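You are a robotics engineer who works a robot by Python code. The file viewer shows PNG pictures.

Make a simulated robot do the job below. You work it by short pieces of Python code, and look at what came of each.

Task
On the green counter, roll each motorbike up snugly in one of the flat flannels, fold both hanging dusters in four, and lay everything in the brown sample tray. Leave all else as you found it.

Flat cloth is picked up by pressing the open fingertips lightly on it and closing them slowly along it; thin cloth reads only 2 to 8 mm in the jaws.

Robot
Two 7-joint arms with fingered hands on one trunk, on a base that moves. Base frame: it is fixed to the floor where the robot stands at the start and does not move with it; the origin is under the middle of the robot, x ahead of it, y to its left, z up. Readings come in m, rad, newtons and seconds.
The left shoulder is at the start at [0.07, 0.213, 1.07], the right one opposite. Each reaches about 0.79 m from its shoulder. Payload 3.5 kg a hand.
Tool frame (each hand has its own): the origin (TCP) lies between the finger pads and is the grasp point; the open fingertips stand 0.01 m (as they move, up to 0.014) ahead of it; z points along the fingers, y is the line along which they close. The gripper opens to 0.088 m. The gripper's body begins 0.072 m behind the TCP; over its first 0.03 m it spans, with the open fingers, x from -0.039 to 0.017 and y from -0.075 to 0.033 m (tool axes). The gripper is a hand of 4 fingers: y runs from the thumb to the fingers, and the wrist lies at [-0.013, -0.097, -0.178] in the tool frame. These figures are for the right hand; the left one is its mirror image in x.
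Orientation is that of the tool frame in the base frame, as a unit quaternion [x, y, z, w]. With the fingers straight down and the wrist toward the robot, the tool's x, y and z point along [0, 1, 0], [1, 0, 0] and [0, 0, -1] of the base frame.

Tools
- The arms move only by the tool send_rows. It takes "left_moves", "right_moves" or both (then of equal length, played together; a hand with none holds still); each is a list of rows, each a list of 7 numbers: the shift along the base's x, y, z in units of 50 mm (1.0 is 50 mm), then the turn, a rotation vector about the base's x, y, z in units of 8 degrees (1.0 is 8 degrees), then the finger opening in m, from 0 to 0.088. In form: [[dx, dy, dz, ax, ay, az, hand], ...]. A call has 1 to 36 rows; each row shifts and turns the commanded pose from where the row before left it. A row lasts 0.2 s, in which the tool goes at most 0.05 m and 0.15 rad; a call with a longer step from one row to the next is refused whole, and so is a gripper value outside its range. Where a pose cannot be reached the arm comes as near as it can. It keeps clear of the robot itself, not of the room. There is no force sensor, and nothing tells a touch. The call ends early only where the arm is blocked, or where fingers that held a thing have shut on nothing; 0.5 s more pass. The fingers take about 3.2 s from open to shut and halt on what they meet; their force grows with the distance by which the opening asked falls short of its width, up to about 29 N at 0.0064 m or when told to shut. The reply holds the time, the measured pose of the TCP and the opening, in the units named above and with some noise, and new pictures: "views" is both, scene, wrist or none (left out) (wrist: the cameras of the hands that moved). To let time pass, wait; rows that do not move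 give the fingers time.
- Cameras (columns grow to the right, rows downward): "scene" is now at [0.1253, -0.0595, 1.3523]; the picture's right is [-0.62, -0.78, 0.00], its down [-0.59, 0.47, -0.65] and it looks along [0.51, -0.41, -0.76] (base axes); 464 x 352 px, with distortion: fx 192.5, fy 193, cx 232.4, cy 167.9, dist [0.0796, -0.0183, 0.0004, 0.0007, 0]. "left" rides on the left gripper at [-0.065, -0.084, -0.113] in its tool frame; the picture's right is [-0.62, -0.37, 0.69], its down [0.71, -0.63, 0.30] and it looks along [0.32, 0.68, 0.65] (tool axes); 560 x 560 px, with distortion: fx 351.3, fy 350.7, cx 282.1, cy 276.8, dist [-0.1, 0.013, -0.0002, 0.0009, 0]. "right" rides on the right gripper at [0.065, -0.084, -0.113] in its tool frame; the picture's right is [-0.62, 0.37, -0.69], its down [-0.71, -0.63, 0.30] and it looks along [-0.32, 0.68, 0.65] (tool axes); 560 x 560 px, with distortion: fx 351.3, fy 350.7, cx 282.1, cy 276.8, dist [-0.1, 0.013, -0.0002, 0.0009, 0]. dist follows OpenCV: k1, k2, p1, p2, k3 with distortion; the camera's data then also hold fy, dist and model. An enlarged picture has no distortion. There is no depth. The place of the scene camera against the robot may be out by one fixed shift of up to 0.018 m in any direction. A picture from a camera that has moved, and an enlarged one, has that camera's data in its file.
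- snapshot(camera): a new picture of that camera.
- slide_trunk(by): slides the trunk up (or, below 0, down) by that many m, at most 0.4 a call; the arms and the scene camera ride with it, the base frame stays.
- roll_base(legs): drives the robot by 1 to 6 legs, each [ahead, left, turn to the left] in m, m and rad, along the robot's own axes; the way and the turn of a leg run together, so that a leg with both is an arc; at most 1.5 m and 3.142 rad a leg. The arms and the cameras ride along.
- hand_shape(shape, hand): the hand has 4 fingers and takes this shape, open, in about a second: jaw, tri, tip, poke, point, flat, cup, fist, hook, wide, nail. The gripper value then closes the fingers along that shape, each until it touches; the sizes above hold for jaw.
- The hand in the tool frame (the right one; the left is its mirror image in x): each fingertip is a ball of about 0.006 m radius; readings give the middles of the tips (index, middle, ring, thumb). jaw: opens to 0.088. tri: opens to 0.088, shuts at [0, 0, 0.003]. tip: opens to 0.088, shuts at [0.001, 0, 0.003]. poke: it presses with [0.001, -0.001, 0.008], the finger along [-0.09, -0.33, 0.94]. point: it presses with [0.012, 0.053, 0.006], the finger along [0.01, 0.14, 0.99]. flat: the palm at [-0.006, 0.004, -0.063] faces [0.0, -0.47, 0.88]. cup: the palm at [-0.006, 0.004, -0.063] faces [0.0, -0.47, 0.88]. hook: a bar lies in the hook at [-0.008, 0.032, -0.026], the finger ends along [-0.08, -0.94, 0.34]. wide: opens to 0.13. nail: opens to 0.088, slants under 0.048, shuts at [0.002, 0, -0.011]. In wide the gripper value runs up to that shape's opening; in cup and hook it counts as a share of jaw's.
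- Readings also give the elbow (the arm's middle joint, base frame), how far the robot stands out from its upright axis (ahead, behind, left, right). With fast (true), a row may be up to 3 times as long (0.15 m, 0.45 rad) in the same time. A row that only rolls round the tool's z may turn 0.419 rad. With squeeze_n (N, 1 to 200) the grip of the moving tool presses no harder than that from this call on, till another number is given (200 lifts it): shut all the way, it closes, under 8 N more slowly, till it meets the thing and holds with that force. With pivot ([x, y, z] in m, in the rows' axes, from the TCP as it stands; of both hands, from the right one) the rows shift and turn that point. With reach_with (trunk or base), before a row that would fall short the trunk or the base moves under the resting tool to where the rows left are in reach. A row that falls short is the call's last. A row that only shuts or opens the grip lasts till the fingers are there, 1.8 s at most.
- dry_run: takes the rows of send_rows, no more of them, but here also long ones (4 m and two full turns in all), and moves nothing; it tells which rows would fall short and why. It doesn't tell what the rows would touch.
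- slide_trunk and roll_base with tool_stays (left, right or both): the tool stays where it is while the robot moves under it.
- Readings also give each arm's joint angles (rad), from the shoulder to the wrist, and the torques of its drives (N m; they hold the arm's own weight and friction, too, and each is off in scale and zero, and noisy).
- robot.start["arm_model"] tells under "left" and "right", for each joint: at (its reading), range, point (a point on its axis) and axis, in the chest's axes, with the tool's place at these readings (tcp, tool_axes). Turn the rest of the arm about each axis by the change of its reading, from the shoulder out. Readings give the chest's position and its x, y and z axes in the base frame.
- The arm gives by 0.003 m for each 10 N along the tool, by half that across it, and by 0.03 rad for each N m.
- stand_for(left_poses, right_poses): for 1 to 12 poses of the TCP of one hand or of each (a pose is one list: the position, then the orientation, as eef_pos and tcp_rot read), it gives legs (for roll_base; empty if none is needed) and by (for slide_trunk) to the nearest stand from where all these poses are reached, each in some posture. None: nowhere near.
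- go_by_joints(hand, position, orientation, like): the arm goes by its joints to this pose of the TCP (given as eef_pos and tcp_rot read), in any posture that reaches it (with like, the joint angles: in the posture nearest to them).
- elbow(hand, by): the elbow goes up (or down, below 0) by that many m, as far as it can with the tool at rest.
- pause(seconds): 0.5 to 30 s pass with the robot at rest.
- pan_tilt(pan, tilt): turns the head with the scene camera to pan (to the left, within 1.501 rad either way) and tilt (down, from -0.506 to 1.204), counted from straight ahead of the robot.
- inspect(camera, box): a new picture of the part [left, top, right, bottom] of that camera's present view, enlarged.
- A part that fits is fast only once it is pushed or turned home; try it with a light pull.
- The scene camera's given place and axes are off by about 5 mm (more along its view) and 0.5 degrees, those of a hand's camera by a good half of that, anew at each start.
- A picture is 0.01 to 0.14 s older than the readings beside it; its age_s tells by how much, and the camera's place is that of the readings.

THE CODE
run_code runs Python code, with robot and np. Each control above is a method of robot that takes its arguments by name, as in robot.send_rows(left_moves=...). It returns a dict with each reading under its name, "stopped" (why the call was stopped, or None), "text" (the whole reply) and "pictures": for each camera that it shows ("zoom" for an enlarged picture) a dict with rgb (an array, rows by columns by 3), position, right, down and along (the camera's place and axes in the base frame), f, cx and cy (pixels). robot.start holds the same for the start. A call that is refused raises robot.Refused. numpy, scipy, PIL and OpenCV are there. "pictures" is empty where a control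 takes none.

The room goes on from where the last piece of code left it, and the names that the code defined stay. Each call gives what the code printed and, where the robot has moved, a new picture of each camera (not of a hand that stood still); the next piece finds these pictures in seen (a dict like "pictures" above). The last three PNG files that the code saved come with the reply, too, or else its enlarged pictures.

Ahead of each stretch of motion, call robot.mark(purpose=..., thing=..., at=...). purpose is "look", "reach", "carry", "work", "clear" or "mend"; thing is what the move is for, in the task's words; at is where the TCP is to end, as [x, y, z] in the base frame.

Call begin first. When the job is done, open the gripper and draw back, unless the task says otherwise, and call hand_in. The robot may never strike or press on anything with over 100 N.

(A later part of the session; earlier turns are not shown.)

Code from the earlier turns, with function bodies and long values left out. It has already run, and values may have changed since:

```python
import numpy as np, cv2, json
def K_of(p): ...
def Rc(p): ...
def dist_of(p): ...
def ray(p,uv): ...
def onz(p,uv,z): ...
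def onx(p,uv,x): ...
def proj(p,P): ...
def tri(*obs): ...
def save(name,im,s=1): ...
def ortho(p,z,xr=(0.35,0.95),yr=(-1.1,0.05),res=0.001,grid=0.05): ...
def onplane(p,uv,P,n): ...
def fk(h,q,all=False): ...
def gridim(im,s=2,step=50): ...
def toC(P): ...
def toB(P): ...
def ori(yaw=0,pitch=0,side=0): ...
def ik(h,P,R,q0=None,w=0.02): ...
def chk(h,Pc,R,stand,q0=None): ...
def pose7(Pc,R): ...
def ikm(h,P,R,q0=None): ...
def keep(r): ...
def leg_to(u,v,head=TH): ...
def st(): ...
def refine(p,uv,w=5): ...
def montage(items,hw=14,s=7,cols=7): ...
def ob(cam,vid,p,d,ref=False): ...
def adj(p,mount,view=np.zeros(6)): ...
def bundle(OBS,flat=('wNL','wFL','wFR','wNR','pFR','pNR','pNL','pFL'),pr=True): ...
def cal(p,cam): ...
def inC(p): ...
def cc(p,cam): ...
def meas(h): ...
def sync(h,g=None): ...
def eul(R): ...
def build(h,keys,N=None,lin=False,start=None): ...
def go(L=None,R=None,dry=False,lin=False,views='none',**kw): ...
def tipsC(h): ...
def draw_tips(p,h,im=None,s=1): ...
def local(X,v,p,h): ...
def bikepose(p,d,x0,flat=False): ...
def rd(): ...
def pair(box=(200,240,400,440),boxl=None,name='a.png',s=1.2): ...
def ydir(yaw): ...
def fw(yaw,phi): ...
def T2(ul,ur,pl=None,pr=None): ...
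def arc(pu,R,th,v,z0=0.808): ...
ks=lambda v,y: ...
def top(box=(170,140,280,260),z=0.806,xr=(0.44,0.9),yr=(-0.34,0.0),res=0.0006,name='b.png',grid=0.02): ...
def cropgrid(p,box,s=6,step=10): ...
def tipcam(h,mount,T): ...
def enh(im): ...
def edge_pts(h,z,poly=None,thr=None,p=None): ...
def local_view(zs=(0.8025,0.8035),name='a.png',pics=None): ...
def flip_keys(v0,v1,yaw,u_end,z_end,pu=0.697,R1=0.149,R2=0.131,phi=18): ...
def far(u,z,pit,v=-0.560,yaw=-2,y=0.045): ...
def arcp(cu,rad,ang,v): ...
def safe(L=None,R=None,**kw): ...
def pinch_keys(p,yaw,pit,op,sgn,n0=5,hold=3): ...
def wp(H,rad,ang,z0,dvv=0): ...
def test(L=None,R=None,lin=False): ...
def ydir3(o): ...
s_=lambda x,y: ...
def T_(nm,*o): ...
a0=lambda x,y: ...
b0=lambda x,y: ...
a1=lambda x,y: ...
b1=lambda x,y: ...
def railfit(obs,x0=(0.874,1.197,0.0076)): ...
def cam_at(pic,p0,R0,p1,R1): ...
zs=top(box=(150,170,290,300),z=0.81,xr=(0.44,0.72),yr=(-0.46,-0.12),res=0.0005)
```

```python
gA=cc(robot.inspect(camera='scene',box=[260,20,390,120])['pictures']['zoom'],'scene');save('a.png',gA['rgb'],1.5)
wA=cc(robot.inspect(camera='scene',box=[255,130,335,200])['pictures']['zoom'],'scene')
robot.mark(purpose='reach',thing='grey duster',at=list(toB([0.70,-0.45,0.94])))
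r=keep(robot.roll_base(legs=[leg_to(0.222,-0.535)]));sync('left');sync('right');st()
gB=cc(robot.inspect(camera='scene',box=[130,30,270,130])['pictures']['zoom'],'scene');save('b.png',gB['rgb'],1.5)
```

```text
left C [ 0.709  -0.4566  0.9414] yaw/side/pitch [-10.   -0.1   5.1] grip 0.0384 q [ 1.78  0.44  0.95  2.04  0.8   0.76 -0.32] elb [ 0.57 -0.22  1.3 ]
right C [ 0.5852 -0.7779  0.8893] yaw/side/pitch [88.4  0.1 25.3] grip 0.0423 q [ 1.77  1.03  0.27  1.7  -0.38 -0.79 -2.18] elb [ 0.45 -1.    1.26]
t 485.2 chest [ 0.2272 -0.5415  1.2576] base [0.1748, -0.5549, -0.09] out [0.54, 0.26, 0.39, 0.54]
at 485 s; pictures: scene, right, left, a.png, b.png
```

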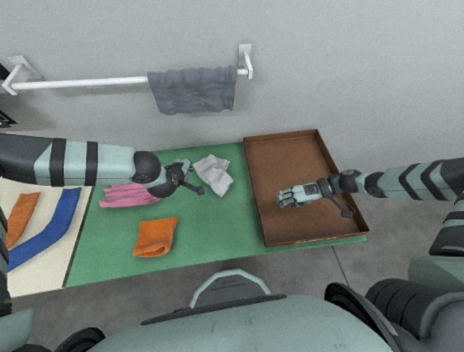

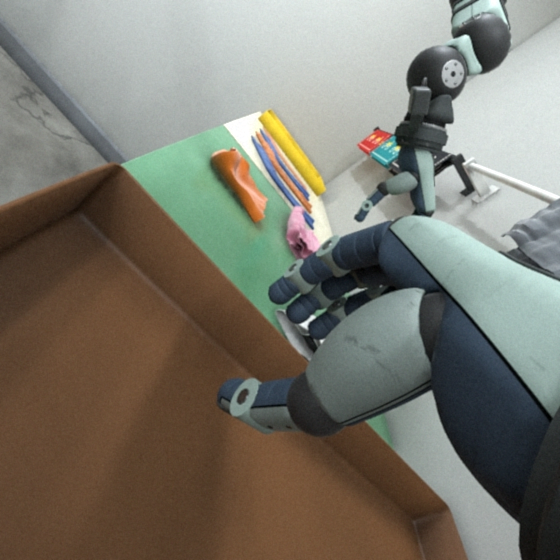

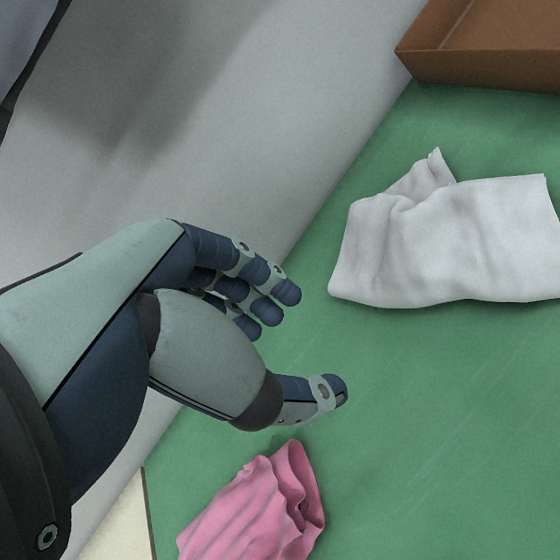

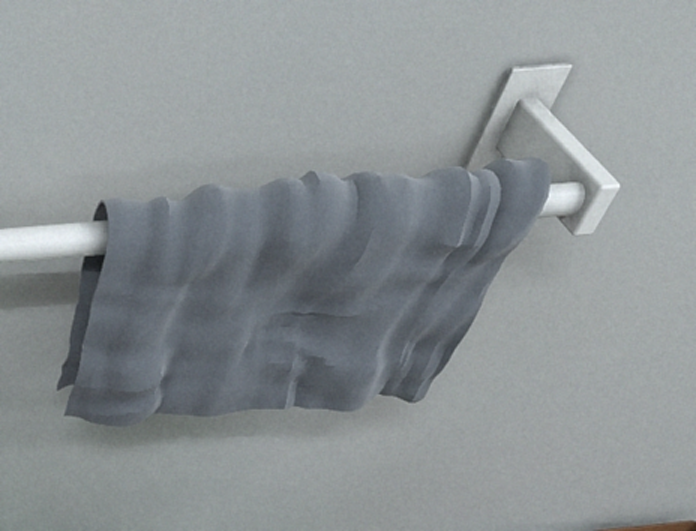

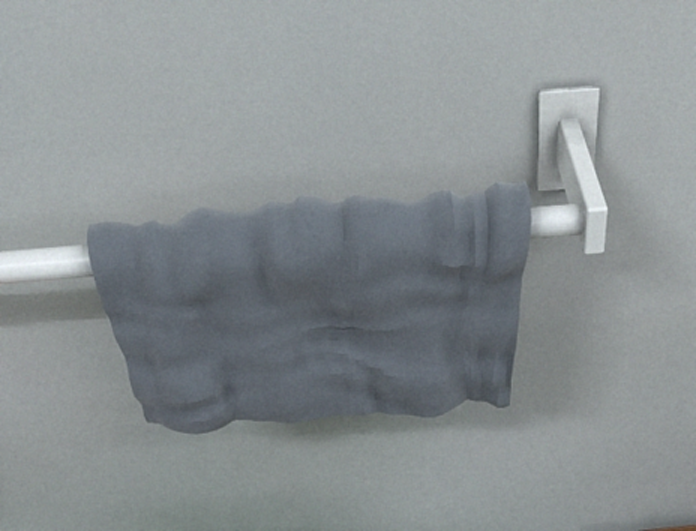

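```python
robot.mark(purpose='reach',thing='grey duster',at=list(toB([0.73,-0.72,1.10])))
L=[(14,(0.75,-0.43,1.12),(-8,12,0),0.04)]
R=[(4,(0.61,-0.775,0.94),(80,25,0),0.042),(14,(0.73,-0.735,1.08),(45,24,0),0.04)]
r=safe(L,R,views='both')
zr=robot.inspect(camera='right',box=[200,60,440,300])['pictures']['zoom'];save('c.png',zr['rgb'],1.5);gR=cc(zr,'right')
```

```text
left at [ 0.7498 -0.4295  1.1198] ypr [-8.3 12.   0.1] off mm [-0.2  0.5 -0.2] grip 0.0384 q [ 2.19  0.58  1.1   2.1   1.01  0.44 -0.26]
right at [ 0.7309 -0.7333  1.0803] ypr [45.1 23.6  0.2] off mm [0.9 1.7 0.3] grip 0.0396 q [ 2.41  1.07  0.36  2.08 -0.04 -0.04 -1.45]
at 488 s; pictures: scene, right, left, c.png
```

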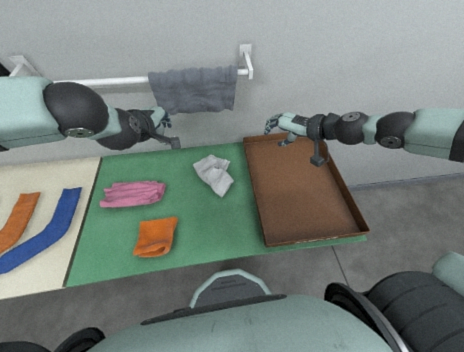

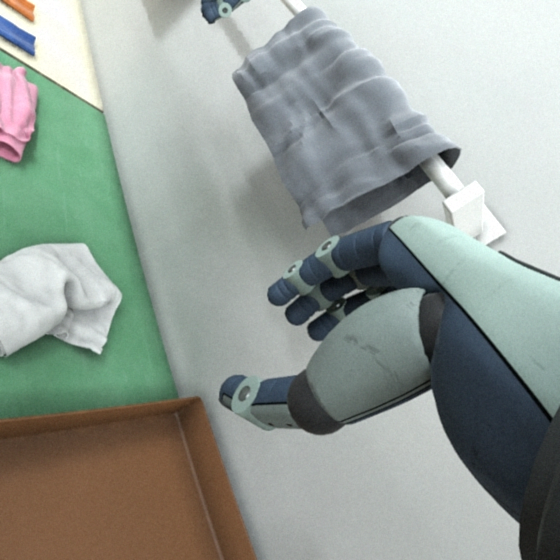

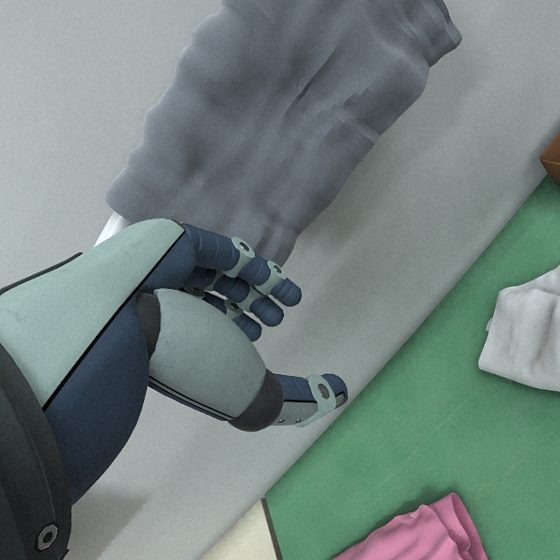

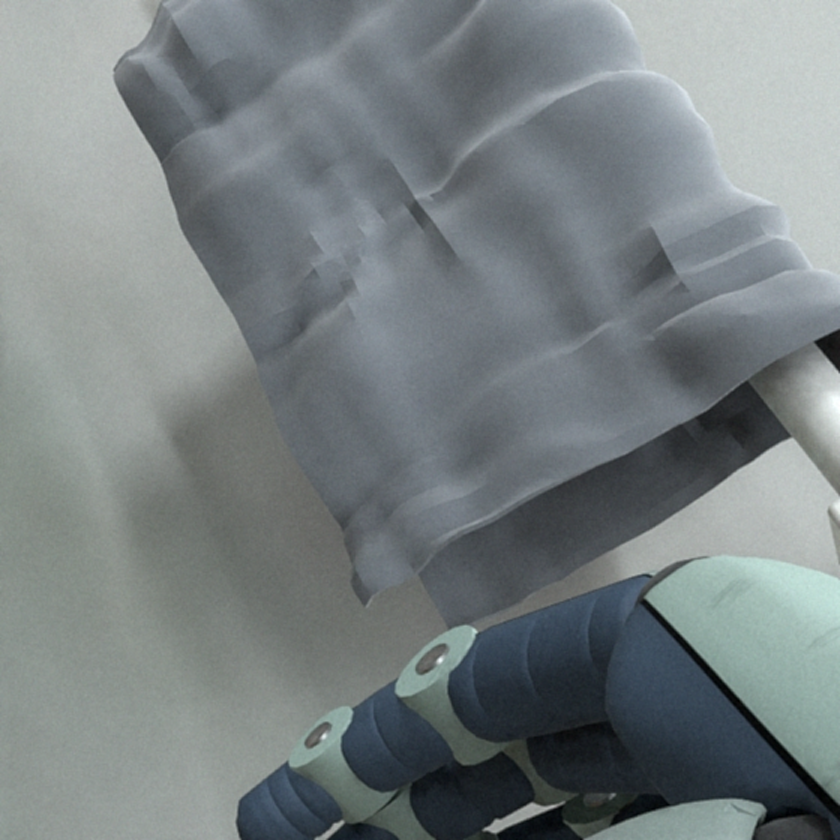

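```python
Rr=cc(r['pictures']['right'],'right');Ll=cc(r['pictures']['left'],'left')
s=1.5
FR=T_('front right bottom',(gR,(367/s,605/s)),(gB,(510/s,407/s)),(Ll,(462,41)))
FL=T_('front left bottom',(gR,(114/s,72/s)),(gB,(147/s,420/s)))
for v in (-0.64,-0.65,-0.66): print('back right bottom',np.round(onplane(gR,(450/s,630/s),[0,v,0],[0,1,0]),3),'top',np.round(onplane(Rr,(461,151),[0,v,0],[0,1,0]),3))
for nm,uv in [('L end',(90,260)),('R end',(531,222)),('bracket',(583,218)),('top L',(92,223)),('top R',(525,184)),('top mid',(300,199))]:
    print(nm,np.round(onplane(gB,(uv[0]/s,uv[1]/s),[0.877,0,0],[1,0,0]),4))
z1=robot.inspect(camera='right',box=[400,120,500,220])['pictures']['zoom'];save('a.png',z1['rgb'],1.4)
z2=robot.inspect(camera='left',box=[70,160,170,260])['pictures']['zoom'];save('b.png',z2['rgb'],1.4)
z3=robot.inspect(camera='right',box=[250,0,350,100])['pictures']['zoom'];save('c.png',z3['rgb'],1.4)
```

```text
front right bottom [ 0.8544 -0.6288  1.0866] [3.6 0.3 3.4]
front left bottom [ 0.8635 -0.3999  1.0981] [0.9 0.9]
back right bottom [ 0.874 -0.64   1.102] top [ 0.876 -0.64   1.226]
back right bottom [ 0.854 -0.65   1.106] top [ 0.856 -0.65   1.22 ]
back right bottom [ 0.833 -0.66   1.109] top [ 0.835 -0.66   1.214]
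L end [ 0.877  -0.3992  1.1983]
R end [ 0.877  -0.6443  1.1982]
bracket [ 0.877  -0.6743  1.1979]
top L [ 0.877  -0.4076  1.219 ]
top R [ 0.877  -0.6406  1.2206]
top mid [ 0.877  -0.5183  1.2226]
at 488 s; pictures: a.png, b.png, c.png
```

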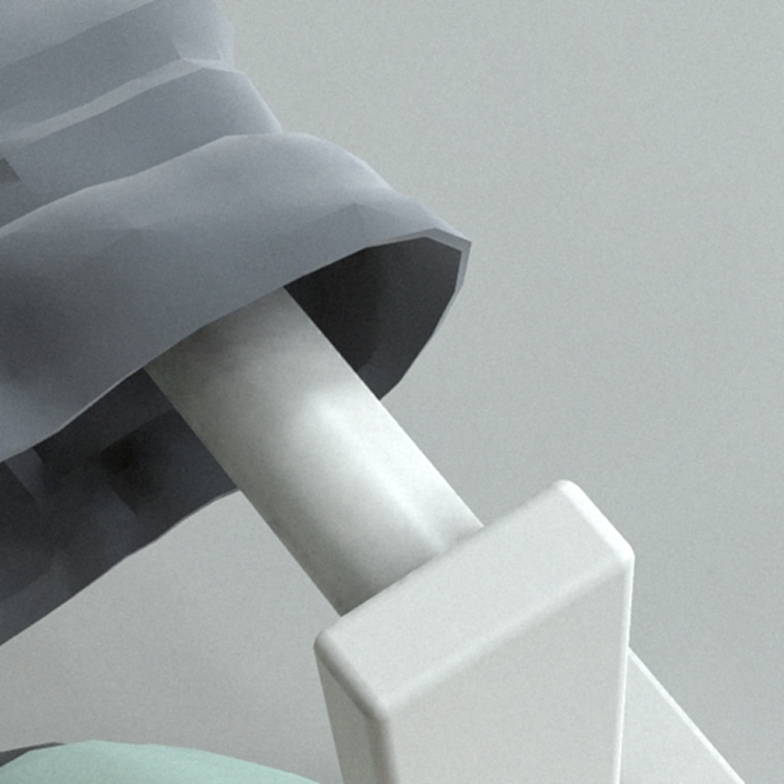

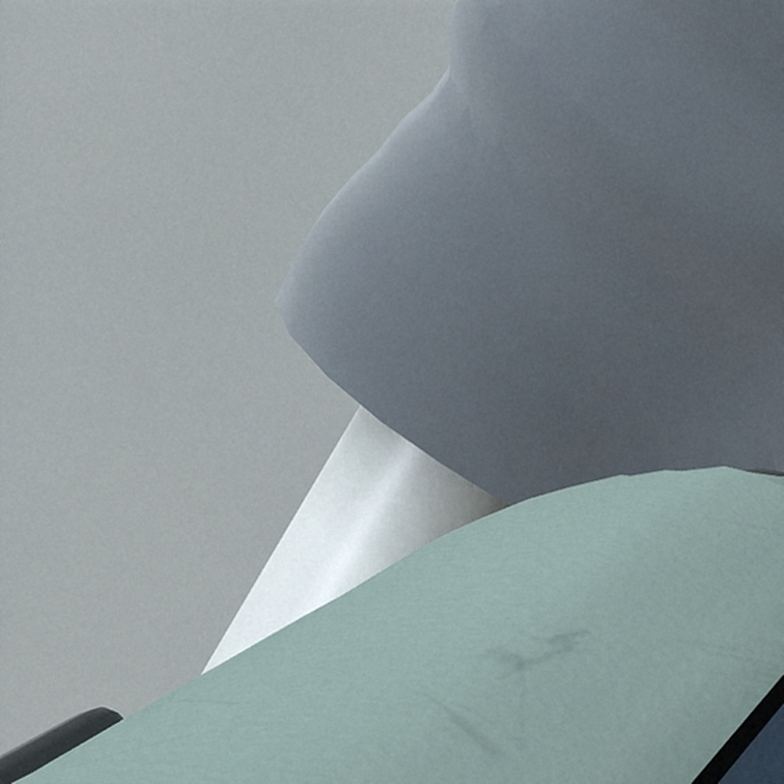

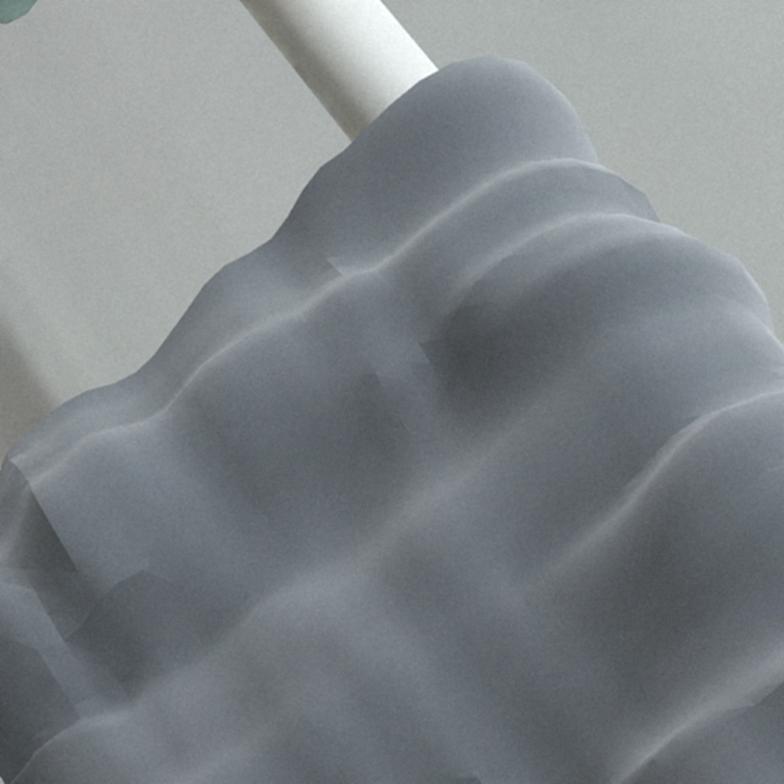

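```python
Z1=cc(z1,'right');Z3=cc(z3,'right');Z2=cc(z2,'left')
robot.mark(purpose='reach',thing='grey duster',at=list(toB([0.858,-0.425,1.266])))
L=[(8,(0.775,-0.427,1.225),(-6,15,0),0.05),(12,(0.81,-0.426,1.268),(-6,15,0),0.05),(16,(0.858,-0.425,1.266),(-6,15,0),0.05)]
R=[(8,(0.765,-0.665,1.215),(18,18,0),0.05),(12,(0.81,-0.628,1.268),(8,15,0),0.05),(16,(0.858,-0.619,1.266),(6,15,0),0.05)]
r=safe(L,R,views='both')
zl,zr=pair(box=(170,270,400,500),s=1.2)
```

```text
left at [ 0.8581 -0.423   1.2662] ypr [-6.1 15.2 -0.3] off mm [0.1 2.  0.2] grip 0.0474 q [ 2.31  0.43  1.17  1.47  1.01  0.07 -0.6 ]
right at [ 0.8585 -0.6172  1.2661] ypr [ 5.9 14.9  0. ] off mm [0.5 1.8 0.1] grip 0.0486 q [ 2.54  0.17  0.72  1.49  0.65 -0.13 -0.28]
at 493 s; pictures: scene, right, left, a.png
```

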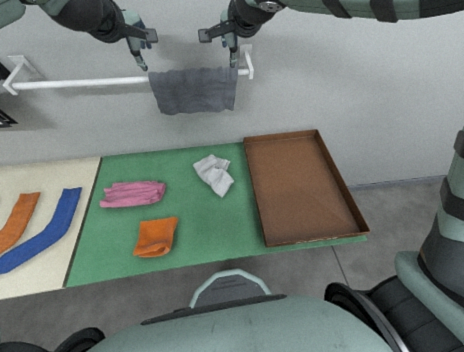

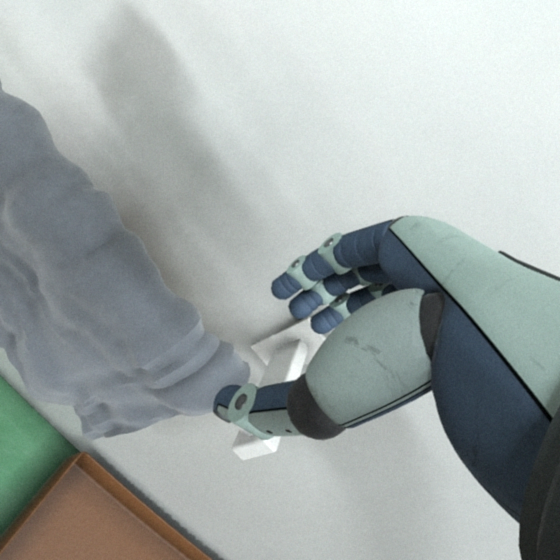

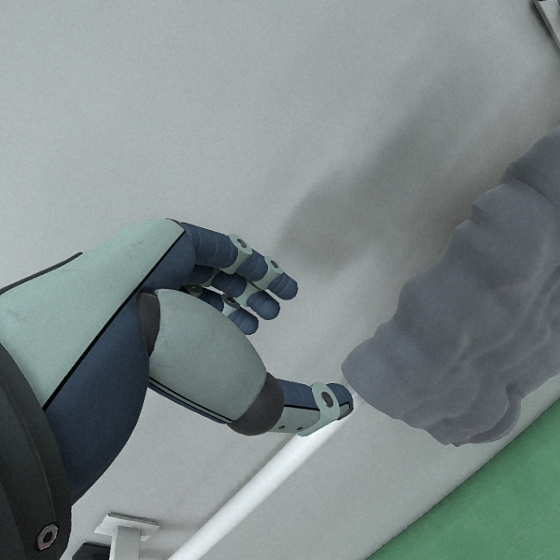

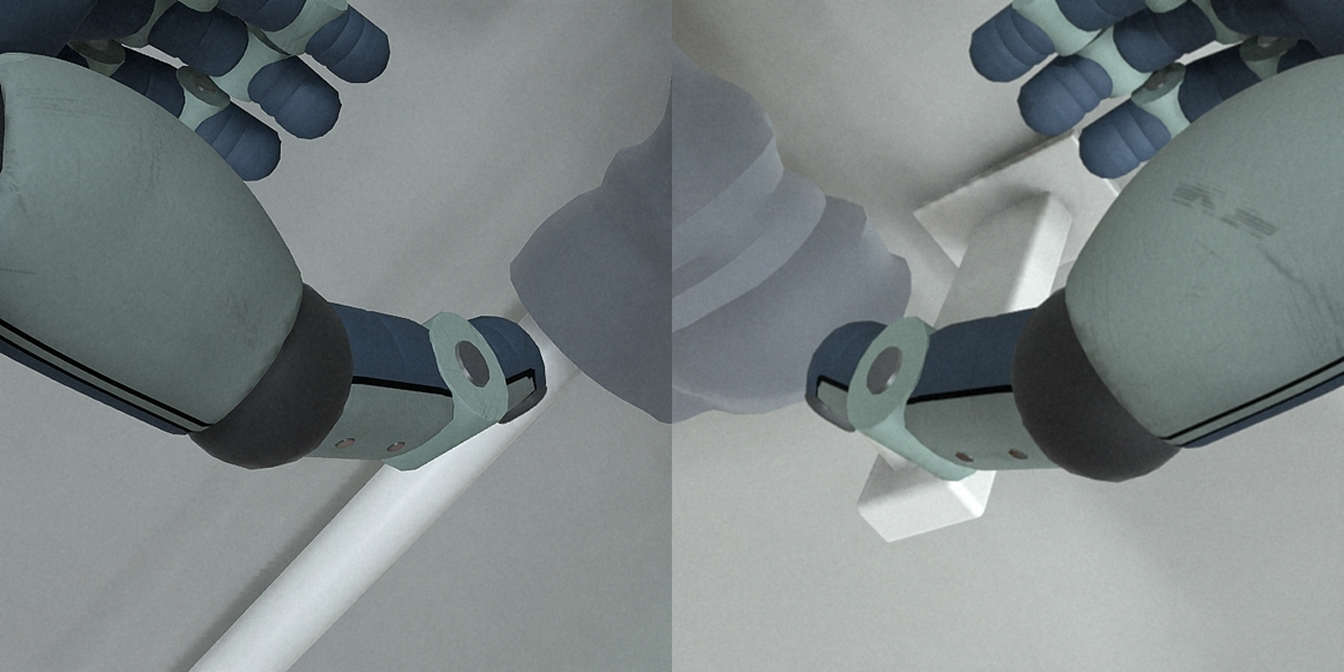

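```python
ZL=cc(zl,'left');ZR=cc(zr,'right');Ll2=cc(r['pictures']['left'],'left');Rr2=cc(r['pictures']['right'],'right')
d=lambda p,s:(p[0]/s,p[1]/s)
obsL=[(Z2,d((360,405),1.4)),(Z2,d((205,668),1.4)),(Z2,d((507,508),1.4)),(ZL,d((188,671),1.2)),(ZL,d((385,465),1.2)),(ZL,d((288,671),1.2)),(ZL,d((578,372),1.2))]
f=railfit(obsL);print('left',f.x,np.round(f.fun*1000,1))
obsR=[(Z1,d((145,367),1.4)),(Z1,d((340,612),1.4)),(Z1,d((283,287),1.4)),(Z1,d((482,527),1.4)),(Z3,d((240,0),1.4)),(Z3,d((355,140),1.4)),(Z3,d((437,68),1.4))]
f=railfit(obsR);print('right',f.x,np.round(f.fun*1000,1))
# bracket's front face corners in the right hand's frame
for nm,a,b in [('top right',(633,556),(984-672,515)),('top left',(567,481),(993-672,475)),('bot right',(385,718),(888-672,542)),('bot left',(317,642),(858-672,508))]:
    T_(nm,(Z1,d(a,1.4)),(ZR,d(b,1.2)))
T_('ridge right end',(Z1,d((470,242),1.4)),(ZR,d((912-672,280),1.2)))
T_('ridge left end',(Z2,d((279,303),1.4)),(ZL,d((511,270),1.2)))
```

```text
left [0.8764 1.1968 0.0076] [-0.2 -0.2 -0.4  0.5 -0.1  0.4  0. ]
right [0.5975 1.1504 0.    ] [-0. -0. -0. -0. -0. -0. -0.]
top right [ 0.8619 -0.6841  1.2161] [0.7 0.7]
top left [ 0.8649 -0.6755  1.2194] [4.5 4.5]
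bot right [ 0.8618 -0.6843  1.1897] [0. 0.]
bot left [ 0.8624 -0.6736  1.1894] [0.4 0.4]
ridge right end [ 0.8782 -0.6382  1.2279] [0.6 0.6]
ridge left end [ 0.8822 -0.4082  1.2133] [2. 2.]
at 493 s; pictures: none, as the robot has not moved
```

```python
robot.mark(purpose='reach',thing='grey duster',at=list(toB([0.876,-0.428,1.206])))
L=[(3,(0.872,-0.429,1.252),(-6,15,0),0.05),(9,(0.8755,-0.430,1.2055),(-6,15,0),0.05)]
R=[(3,(0.871,-0.619,1.255),(6,15,0),0.05),(9,(0.8742,-0.619,1.210),(6,15,0),0.05)]
r=safe(L,R,views='both')
zl,zr=pair(box=(170,230,400,460),s=1.2);rd()
```

```text
left at [ 0.8759 -0.4281  1.2052] ypr [-6.1 15.2 -0.3] off mm [ 0.4  1.9 -0.3] grip 0.0474 q [ 2.19  0.42  1.12  1.48  0.9   0.17 -0.59]
right at [ 0.8741 -0.6182  1.2107] ypr [ 5.9 14.9  0. ] off mm [-0.1  0.8  0.7] grip 0.0486 q [ 2.43  0.16  0.68  1.51  0.59 -0.02 -0.26]
  left tq [13.47, -0.96, 4.31, -2.73, -0.77, 0.46, -0.01] tips [[-4.7, 29.8, 3.3], [10.5, 30.2, 2.8], [22.6, 31.3, 0.0], [0.0, -30.6, 2.7]]
  right tq [14.68, 1.46, 2.84, -4.2, -0.33, 0.61, 0.06] tips [[4.6, 31.3, 3.8], [-9.5, 31.4, 3.6], [-23.2, 30.6, -0.3], [0.2, -30.4, 2.6]]
at 495 s; pictures: scene, right, left, a.png
```

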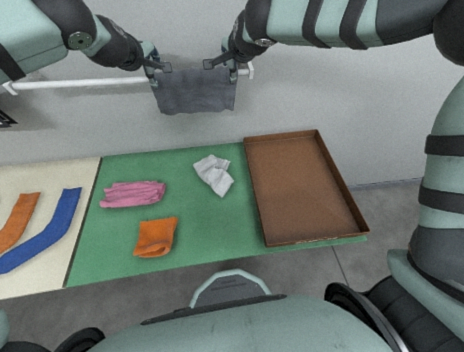

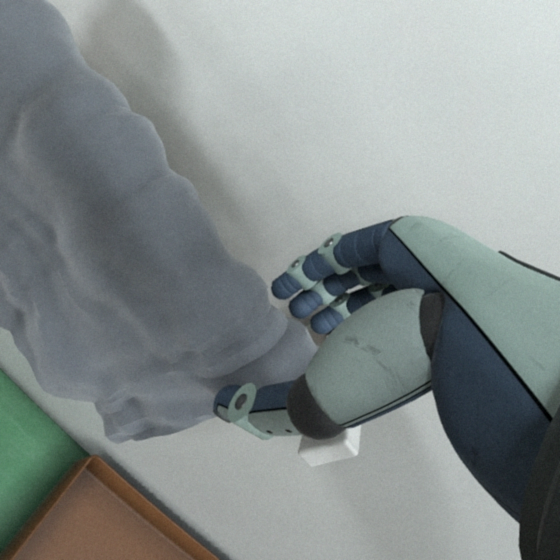

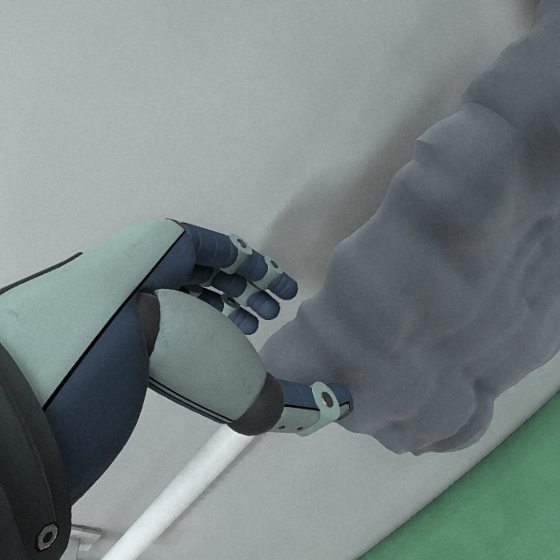

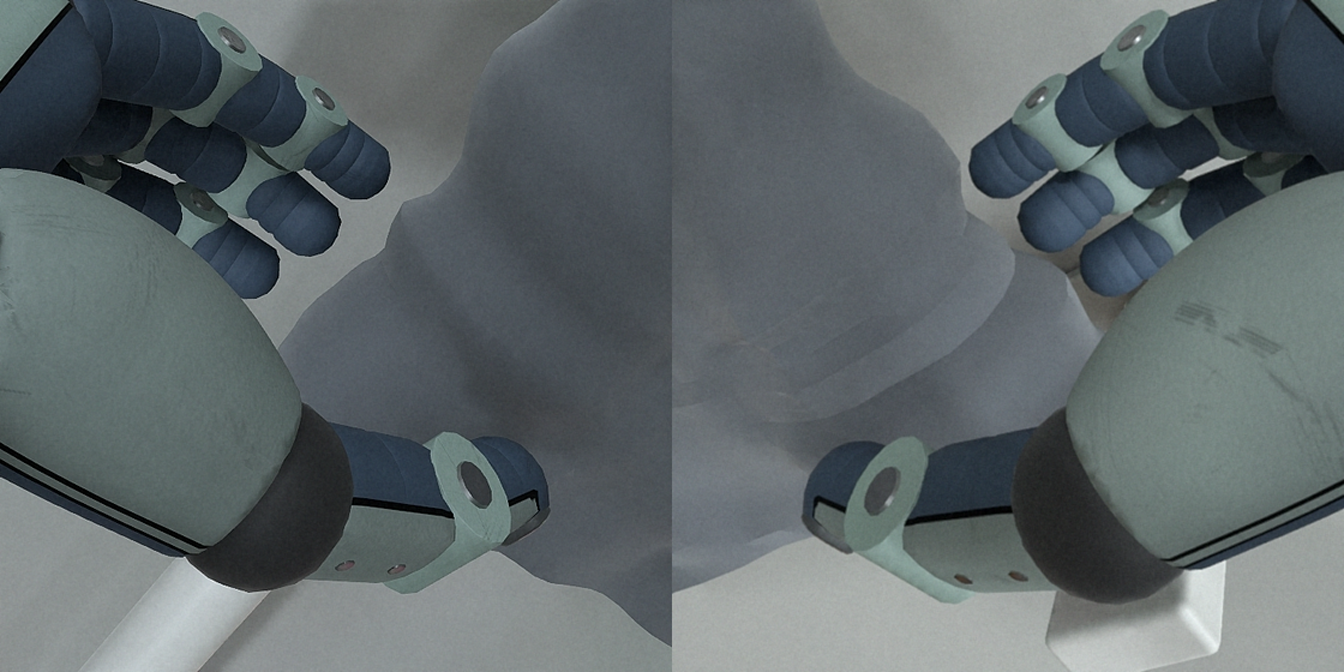

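```python
robot.mark(purpose='reach',thing='grey duster',at=list(toB([0.876,-0.43,1.228])))
L=[(7,(0.8760,-0.430,1.2055),(-6,15,0),0.016),(19,(0.8760,-0.430,1.226),(-6,15,0),0.0),(21,None,None,0.0)]
R=[(7,(0.8746,-0.619,1.210),(6,15,0),0.016),(19,(0.8746,-0.619,1.231),(6,15,0),0.0),(21,None,None,0.0)]
r=safe(L,R,lin=True,views='both',squeeze_n=8)
zl,zr=pair(box=(170,250,400,480),s=1.2);rd()
```

```text
left at [ 0.8762 -0.4281  1.226 ] ypr [-6.1 15.2 -0.3] off mm [0.2 1.9 0. ] grip 0.0 q [ 2.23  0.4   1.12  1.45  0.92  0.12 -0.6 ]
right at [ 0.8758 -0.6184  1.2314] ypr [ 5.9 14.9  0. ] off mm [1.2 0.6 0.4] grip 0.0078 q [ 2.46  0.16  0.68  1.47  0.61 -0.07 -0.28]
  left tq [13.19, -0.33, 4.38, -2.56, -0.73, 0.59, 0.04] tips [[-6.5, 1.8, 3.6], [7.8, -2.2, 2.7], [23.2, -0.4, 0.4], [-0.8, -10.0, 1.6]]
  right tq [13.58, 0.58, 2.74, -4.66, -0.41, 0.57, 0.05] tips [[4.6, 7.7, 2.7], [-9.4, 8.6, 2.0], [-22.5, 4.2, 0.0], [1.5, -5.1, 1.2]]
at 501 s; pictures: scene, right, left, a.png
```

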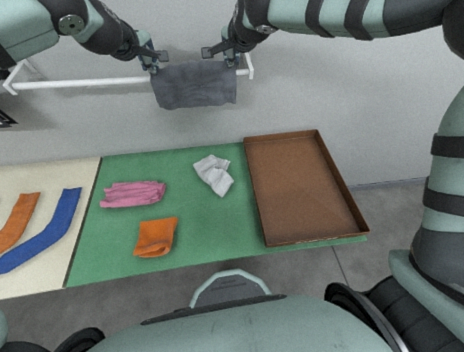

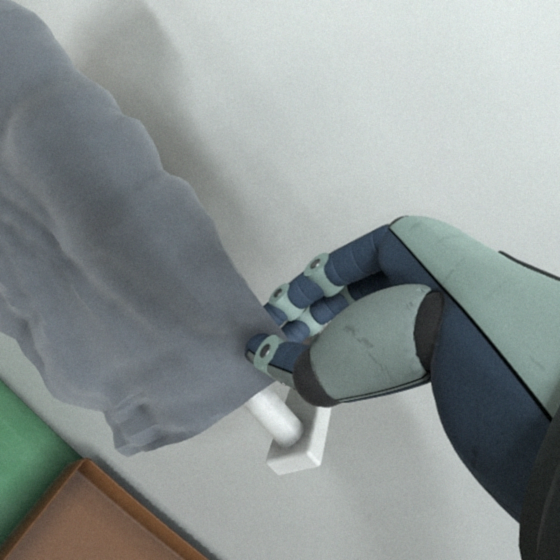

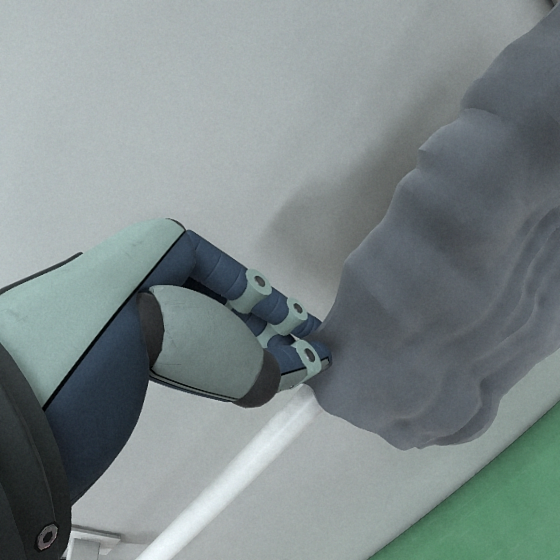

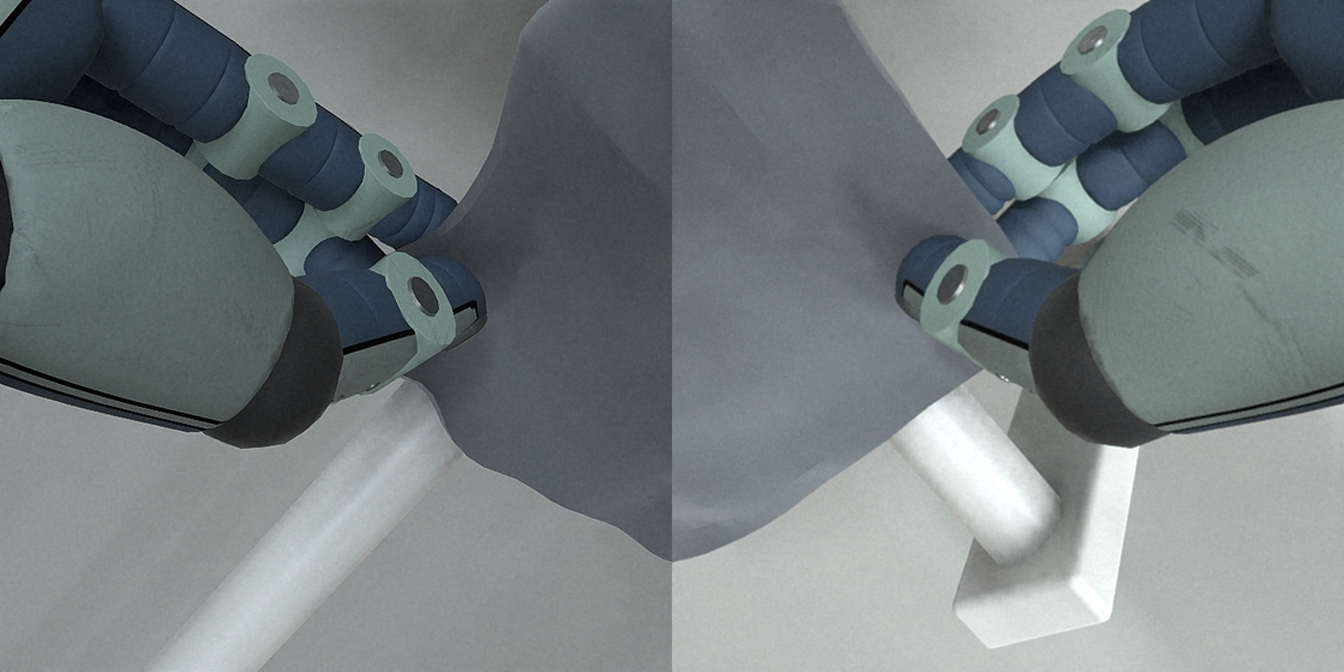

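```python
robot.mark(purpose='carry',thing='grey duster',at=list(toB([0.85,-0.43,1.285])))
L=[(4,(0.872,-0.430,1.255),(-6,15,0),0.0),(8,(0.85,-0.430,1.283),(-6,15,0),0.0)]
R=[(4,(0.871,-0.619,1.260),(6,15,0),0.0),(8,(0.849,-0.619,1.288),(6,15,0),0.0)]
r=safe(L,R,views='both',squeeze_n=11)
rd()
```

```text
left at [ 0.8501 -0.4284  1.2831] ypr [-6.1 15.2 -0.3] off mm [0.1 1.6 0.1] grip 0.0 q [ 2.34  0.41  1.19  1.46  1.04  0.04 -0.59]
right at [ 0.85   -0.618   1.2879] ypr [ 5.9 14.9  0. ] off mm [ 1.   1.  -0.1] grip 0.0048 q [ 2.59  0.17  0.71  1.49  0.66 -0.19 -0.27]
  left tq [13.09, -0.21, 4.29, -2.6, -0.62, 0.5, 0.07] tips [[-7.9, 2.4, 4.4], [8.0, -2.1, 2.7], [23.2, -0.4, 0.4], [-1.4, -8.2, 2.4]]
  right tq [13.06, 1.5, 2.66, -4.88, -0.32, 0.55, 0.04] tips [[5.8, 5.4, 2.4], [-9.1, 6.9, 3.7], [-22.6, 1.6, 0.0], [1.5, -6.2, 1.0]]
at 503 s; pictures: scene, right, left
```

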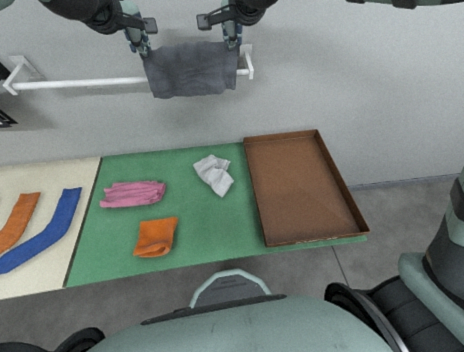

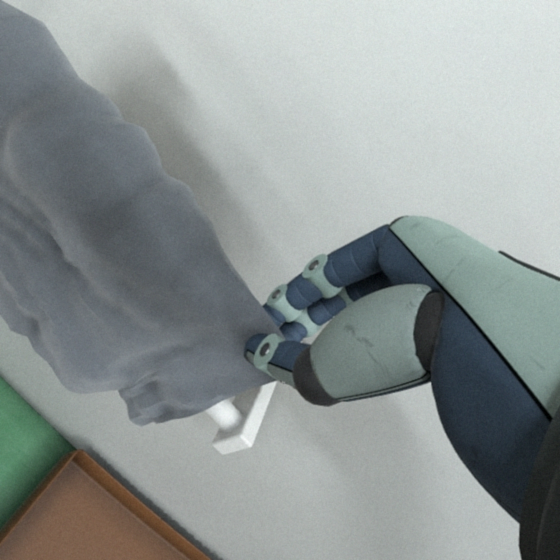

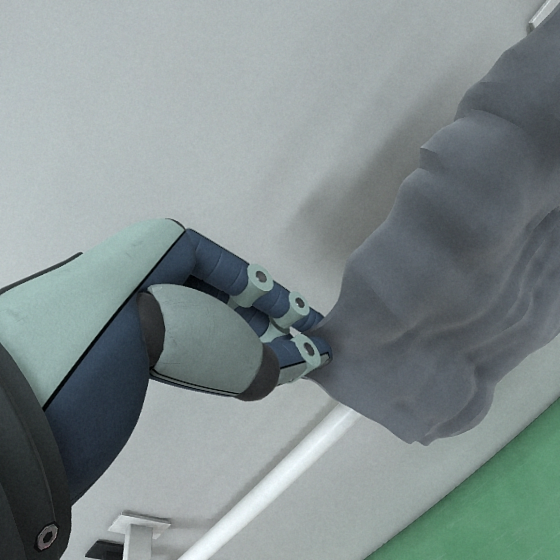

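```python
zs=top(box=(110,125,300,280),z=0.81,xr=(0.44,0.92),yr=(-0.76,-0.22),res=0.0008)
robot.mark(purpose='carry',thing='grey duster',at=list(toB([0.64,-0.43,0.95])))
L=[(4,(0.795,-0.430,1.292),(-6,15,0),0.0),(9,(0.71,-0.430,1.20),(-6,14,0),0.0),(14,(0.655,-0.430,1.04),(-6,12,0),0.0),(19,(0.642,-0.430,0.95),(-6,11,0),0.0)]
R=[(4,(0.795,-0.619,1.297),(6,15,0),0.0),(9,(0.71,-0.620,1.204),(6,14,0),0.0),(14,(0.656,-0.621,1.043),(6,12,0),0.0),(19,(0.644,-0.621,0.952),(6,11,0),0.0)]
r=safe(L,R,views='both')
rd()
L2=[(4,(0.612,-0.430,0.908),(-6,10,0),0.0),(8,(0.566,-0.430,0.864),(-6,10,0),0.0),(13,(0.526,-0.430,0.821),(-6,10,0),0.0)]
R2=[(4,(0.615,-0.621,0.910),(6,10,0),0.0),(8,(0.570,-0.621,0.866),(6,10,0),0.0),(13,(0.530,-0.621,0.823),(6,10,0),0.0)]
go(L2,R2,dry=True)
```

```text
left at [ 0.6425 -0.4286  0.9501] ypr [-6.1 11.1 -0.2] off mm [0.5 1.4 0.1] grip 0.0 q [1.85 0.27 0.81 2.34 1.17 1.05 0.39]
right at [ 0.6446 -0.62    0.9522] ypr [ 6.2 11.   0.1] off mm [0.6 1.  0.2] grip 0.0045 q [ 2.08 -0.18  0.56  2.31  0.91  0.92  0.69]
  left tq [10.53, -0.33, 3.13, 1.16, 0.42, 0.5, 0.11] tips [[-7.9, 2.4, 4.4], [8.0, -2.1, 2.7], [23.2, -0.4, 0.4], [-1.4, -8.2, 2.4]]
  right tq [11.7, 2.08, 1.28, 0.03, 0.55, 0.42, 0.05] tips [[5.8, 5.4, 2.4], [-9.1, 6.9, 3.7], [-22.6, 1.6, 0.0], [1.5, -6.2, 1.0]]
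left max step 0.017 m 0.006 rad
right max step 0.017 m 0.006 rad
left hand would fall short: row 7, 8, 9, 10, 11, 13 (row 7: joint 2, 5 at its end (1 is at the shoulder); short by 0.009 m and 0.0 rad; another posture of the arm reaches the last pose; with reach_with the robot looks for a place from which the rows are in reach)
right hand would fall short: row 8, 9, 10, 11, 13 (row 8: joint 2, 5 at its end (1 is at the shoulder); short by 0.016 m and 0.0 rad; another posture of the arm reaches the last pose; with reach_with the robot looks for a place from which the rows are in reach)
left fingertips at the last pose, as now bent (base frame): [[0.485, -0.485, 0.818], [0.483, -0.469, 0.818], [0.487, -0.454, 0.821], [0.474, -0.477, 0.816]]
right fingertips at the last pose, as now bent (base frame): [[0.475, -0.663, 0.821], [0.476, -0.677, 0.821], [0.471, -0.691, 0.823], [0.463, -0.667, 0.821]]
at 509 s; pictures: scene, right, left, b.png
```

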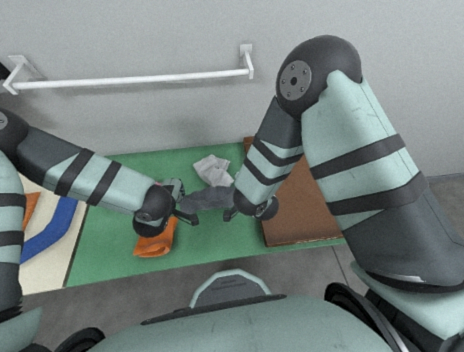

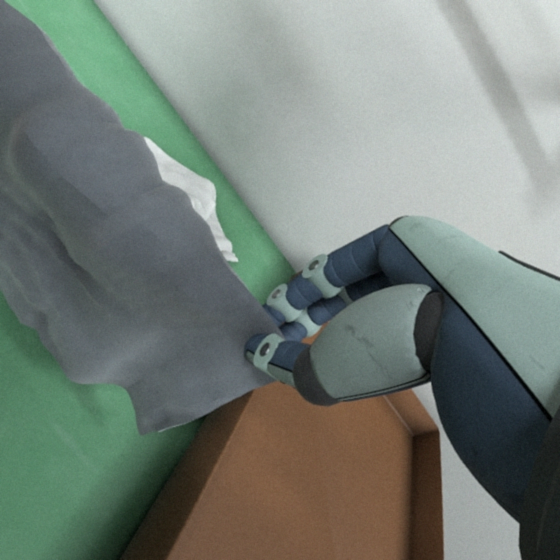

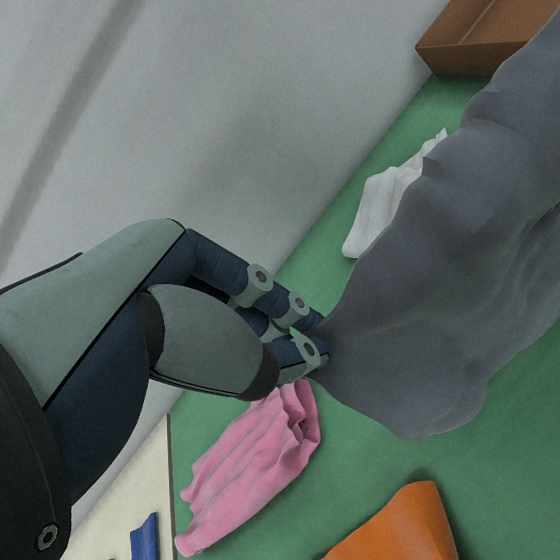

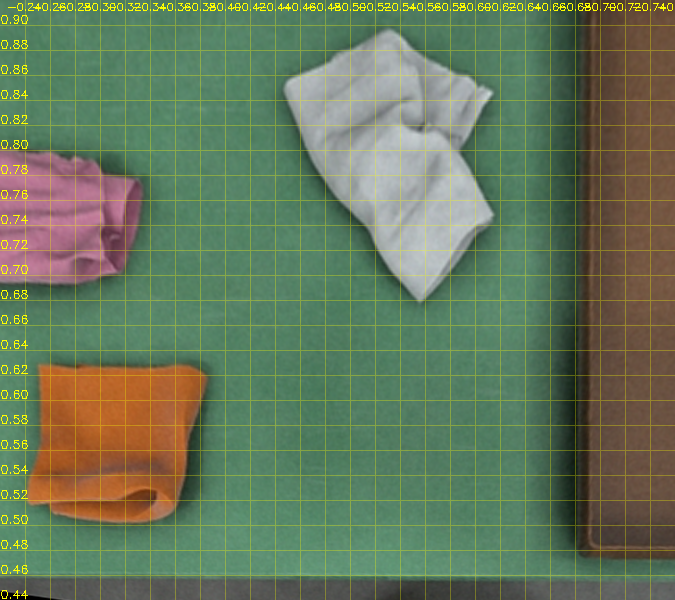

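```python
st()
for yw,pt,ue in [(20,10,0.53),(20,0,0.53),(10,0,0.545),(15,-5,0.535),(25,5,0.535)]:
    L2=[(4,(0.612,-0.430,0.908),(-(6+yw)/2,(10+pt)/2,0),0.0),(8,(0.57,-0.430,0.864),(-yw,pt,0),0.0),(13,(ue,-0.430,0.821),(-yw,pt,0),0.0)]
    R2=[(4,(0.615,-0.621,0.910),((6+yw)/2,(10+pt)/2,0),0.0),(8,(0.574,-0.621,0.866),(yw,pt,0),0.0),(13,(ue+0.004,-0.621,0.823),(yw,pt,0),0.0)]
    a={h+'_moves':build(h,k,13)[0] for h,k in (('left',L2),('right',R2))}
    print(yw,pt,ue,[l[:110] for l in robot.dry_run(**a)['text'].split('\n')[:2]])
```

```text
left C [ 0.6425 -0.4286  0.9501] yaw/side/pitch [-6.1 -0.2 11.1] grip 0.0 q [1.85 0.27 0.81 2.34 1.17 1.05 0.39] elb [ 0.58 -0.27  1.32]
right C [ 0.6446 -0.62    0.9522] yaw/side/pitch [ 6.2  0.1 11. ] grip 0.0045 q [ 2.08 -0.18  0.56  2.31  0.91  0.92  0.69] elb [ 0.56 -0.68  1.38]
t 508.0 chest [ 0.227  -0.5388  1.2577] base [0.1748, -0.555, -0.09] out [0.46, 0.26, 0.35, 0.27]
20 10 0.53 ['left hand would fall short: row 9, 10 (row 9: joint 2, 5 at its end (1 is at the shoulder); short by 0.009 m a', 'left fingertips at the last pose, as now bent (base frame): [[0.487, -0.486, 0.818], [0.489, -0.469, 0.818], [']
20 0 0.53 ['every row is in reach', 'left fingertips at the last pose, as now bent (base frame): [[0.486, -0.486, 0.817], [0.488, -0.469, 0.818], [']
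10 0 0.545 ['every row is in reach', 'left fingertips at the last pose, as now bent (base frame): [[0.502, -0.487, 0.817], [0.502, -0.471, 0.818], [']
15 -5 0.535 ['every row is in reach', 'left fingertips at the last pose, as now bent (base frame): [[0.492, -0.486, 0.817], [0.493, -0.47, 0.818], [0']
25 5 0.535 ['every row is in reach', 'left fingertips at the last pose, as now bent (base frame): [[0.491, -0.486, 0.817], [0.494, -0.47, 0.818], [0']
at 509 s; pictures: scene
```

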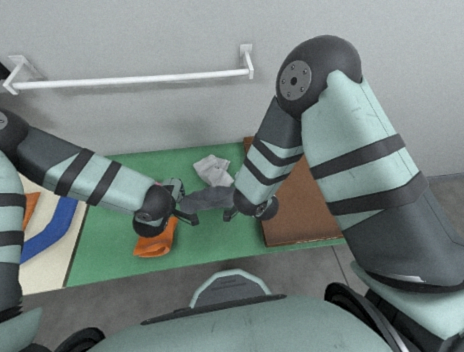

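```python
robot.mark(purpose='work',thing='grey duster',at=list(toB([0.60,-0.43,0.897])))
L2=[(3,(0.640,-0.430,0.922),(-7,9,0),0.0),(8,(0.60,-0.430,0.897),(-9,4,0),0.0)]
R2=[(3,(0.643,-0.621,0.926),(7,9,0),0.0),(8,(0.604,-0.621,0.900),(9,4,0),0.0)]
r=safe(L2,R2,views='both')
```

```text
left at [ 0.5995 -0.4288  0.8972] ypr [-9.2  4.1 -0.1] off mm [-0.5  1.2  0.2] grip 0.0 q [1.72 0.3  0.74 2.32 0.97 1.09 0.16]
right at [ 0.6052 -0.6202  0.9   ] ypr [9.  3.9 0. ] off mm [1.2 0.8 0. ] grip 0.0045 q [ 1.93 -0.17  0.51  2.28  0.81  0.95  0.56]
at 510 s; pictures: scene, right, left
```

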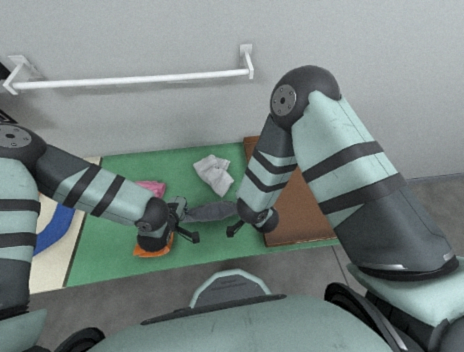

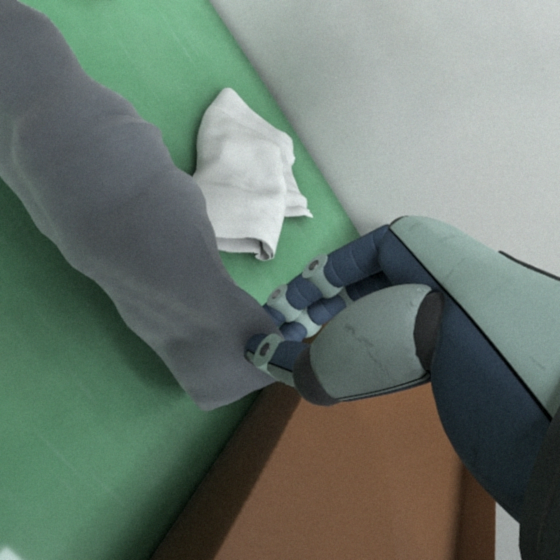

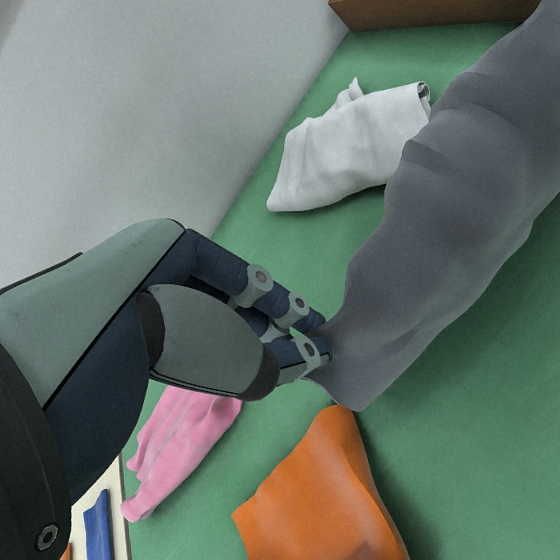

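```python
robot.mark(purpose='work',thing='grey duster',at=list(toB([0.54,-0.43,0.821])))
L2=[(4,(0.570,-0.430,0.863),(-11,1,0),0.0),(10,(0.538,-0.430,0.821),(-13,-1,0),0.0)]
R2=[(4,(0.574,-0.621,0.865),(11,1,0),0.0),(10,(0.542,-0.621,0.823),(13,-1,0),0.0)]
r=safe(L2,R2,views='both')
zs=top(box=(140,160,280,280),z=0.81,xr=(0.44,0.72),yr=(-0.72,-0.34),res=0.0005)
```

```text
left at [ 0.5382 -0.4288  0.8212] ypr [-12.9  -1.   -0.2] off mm [0.2 1.2 0.2] grip 0.0 q [ 1.57  0.17  0.48  2.24  0.5   1.22 -0.12]
right at [ 0.5429 -0.6205  0.8227] ypr [13.2 -1.2  0.2] off mm [ 0.9  0.5 -0.3] grip 0.0045 q [ 1.62 -0.18  0.45  2.19  0.83  1.1   0.49]
at 513 s; pictures: scene, right, left, b.png
```

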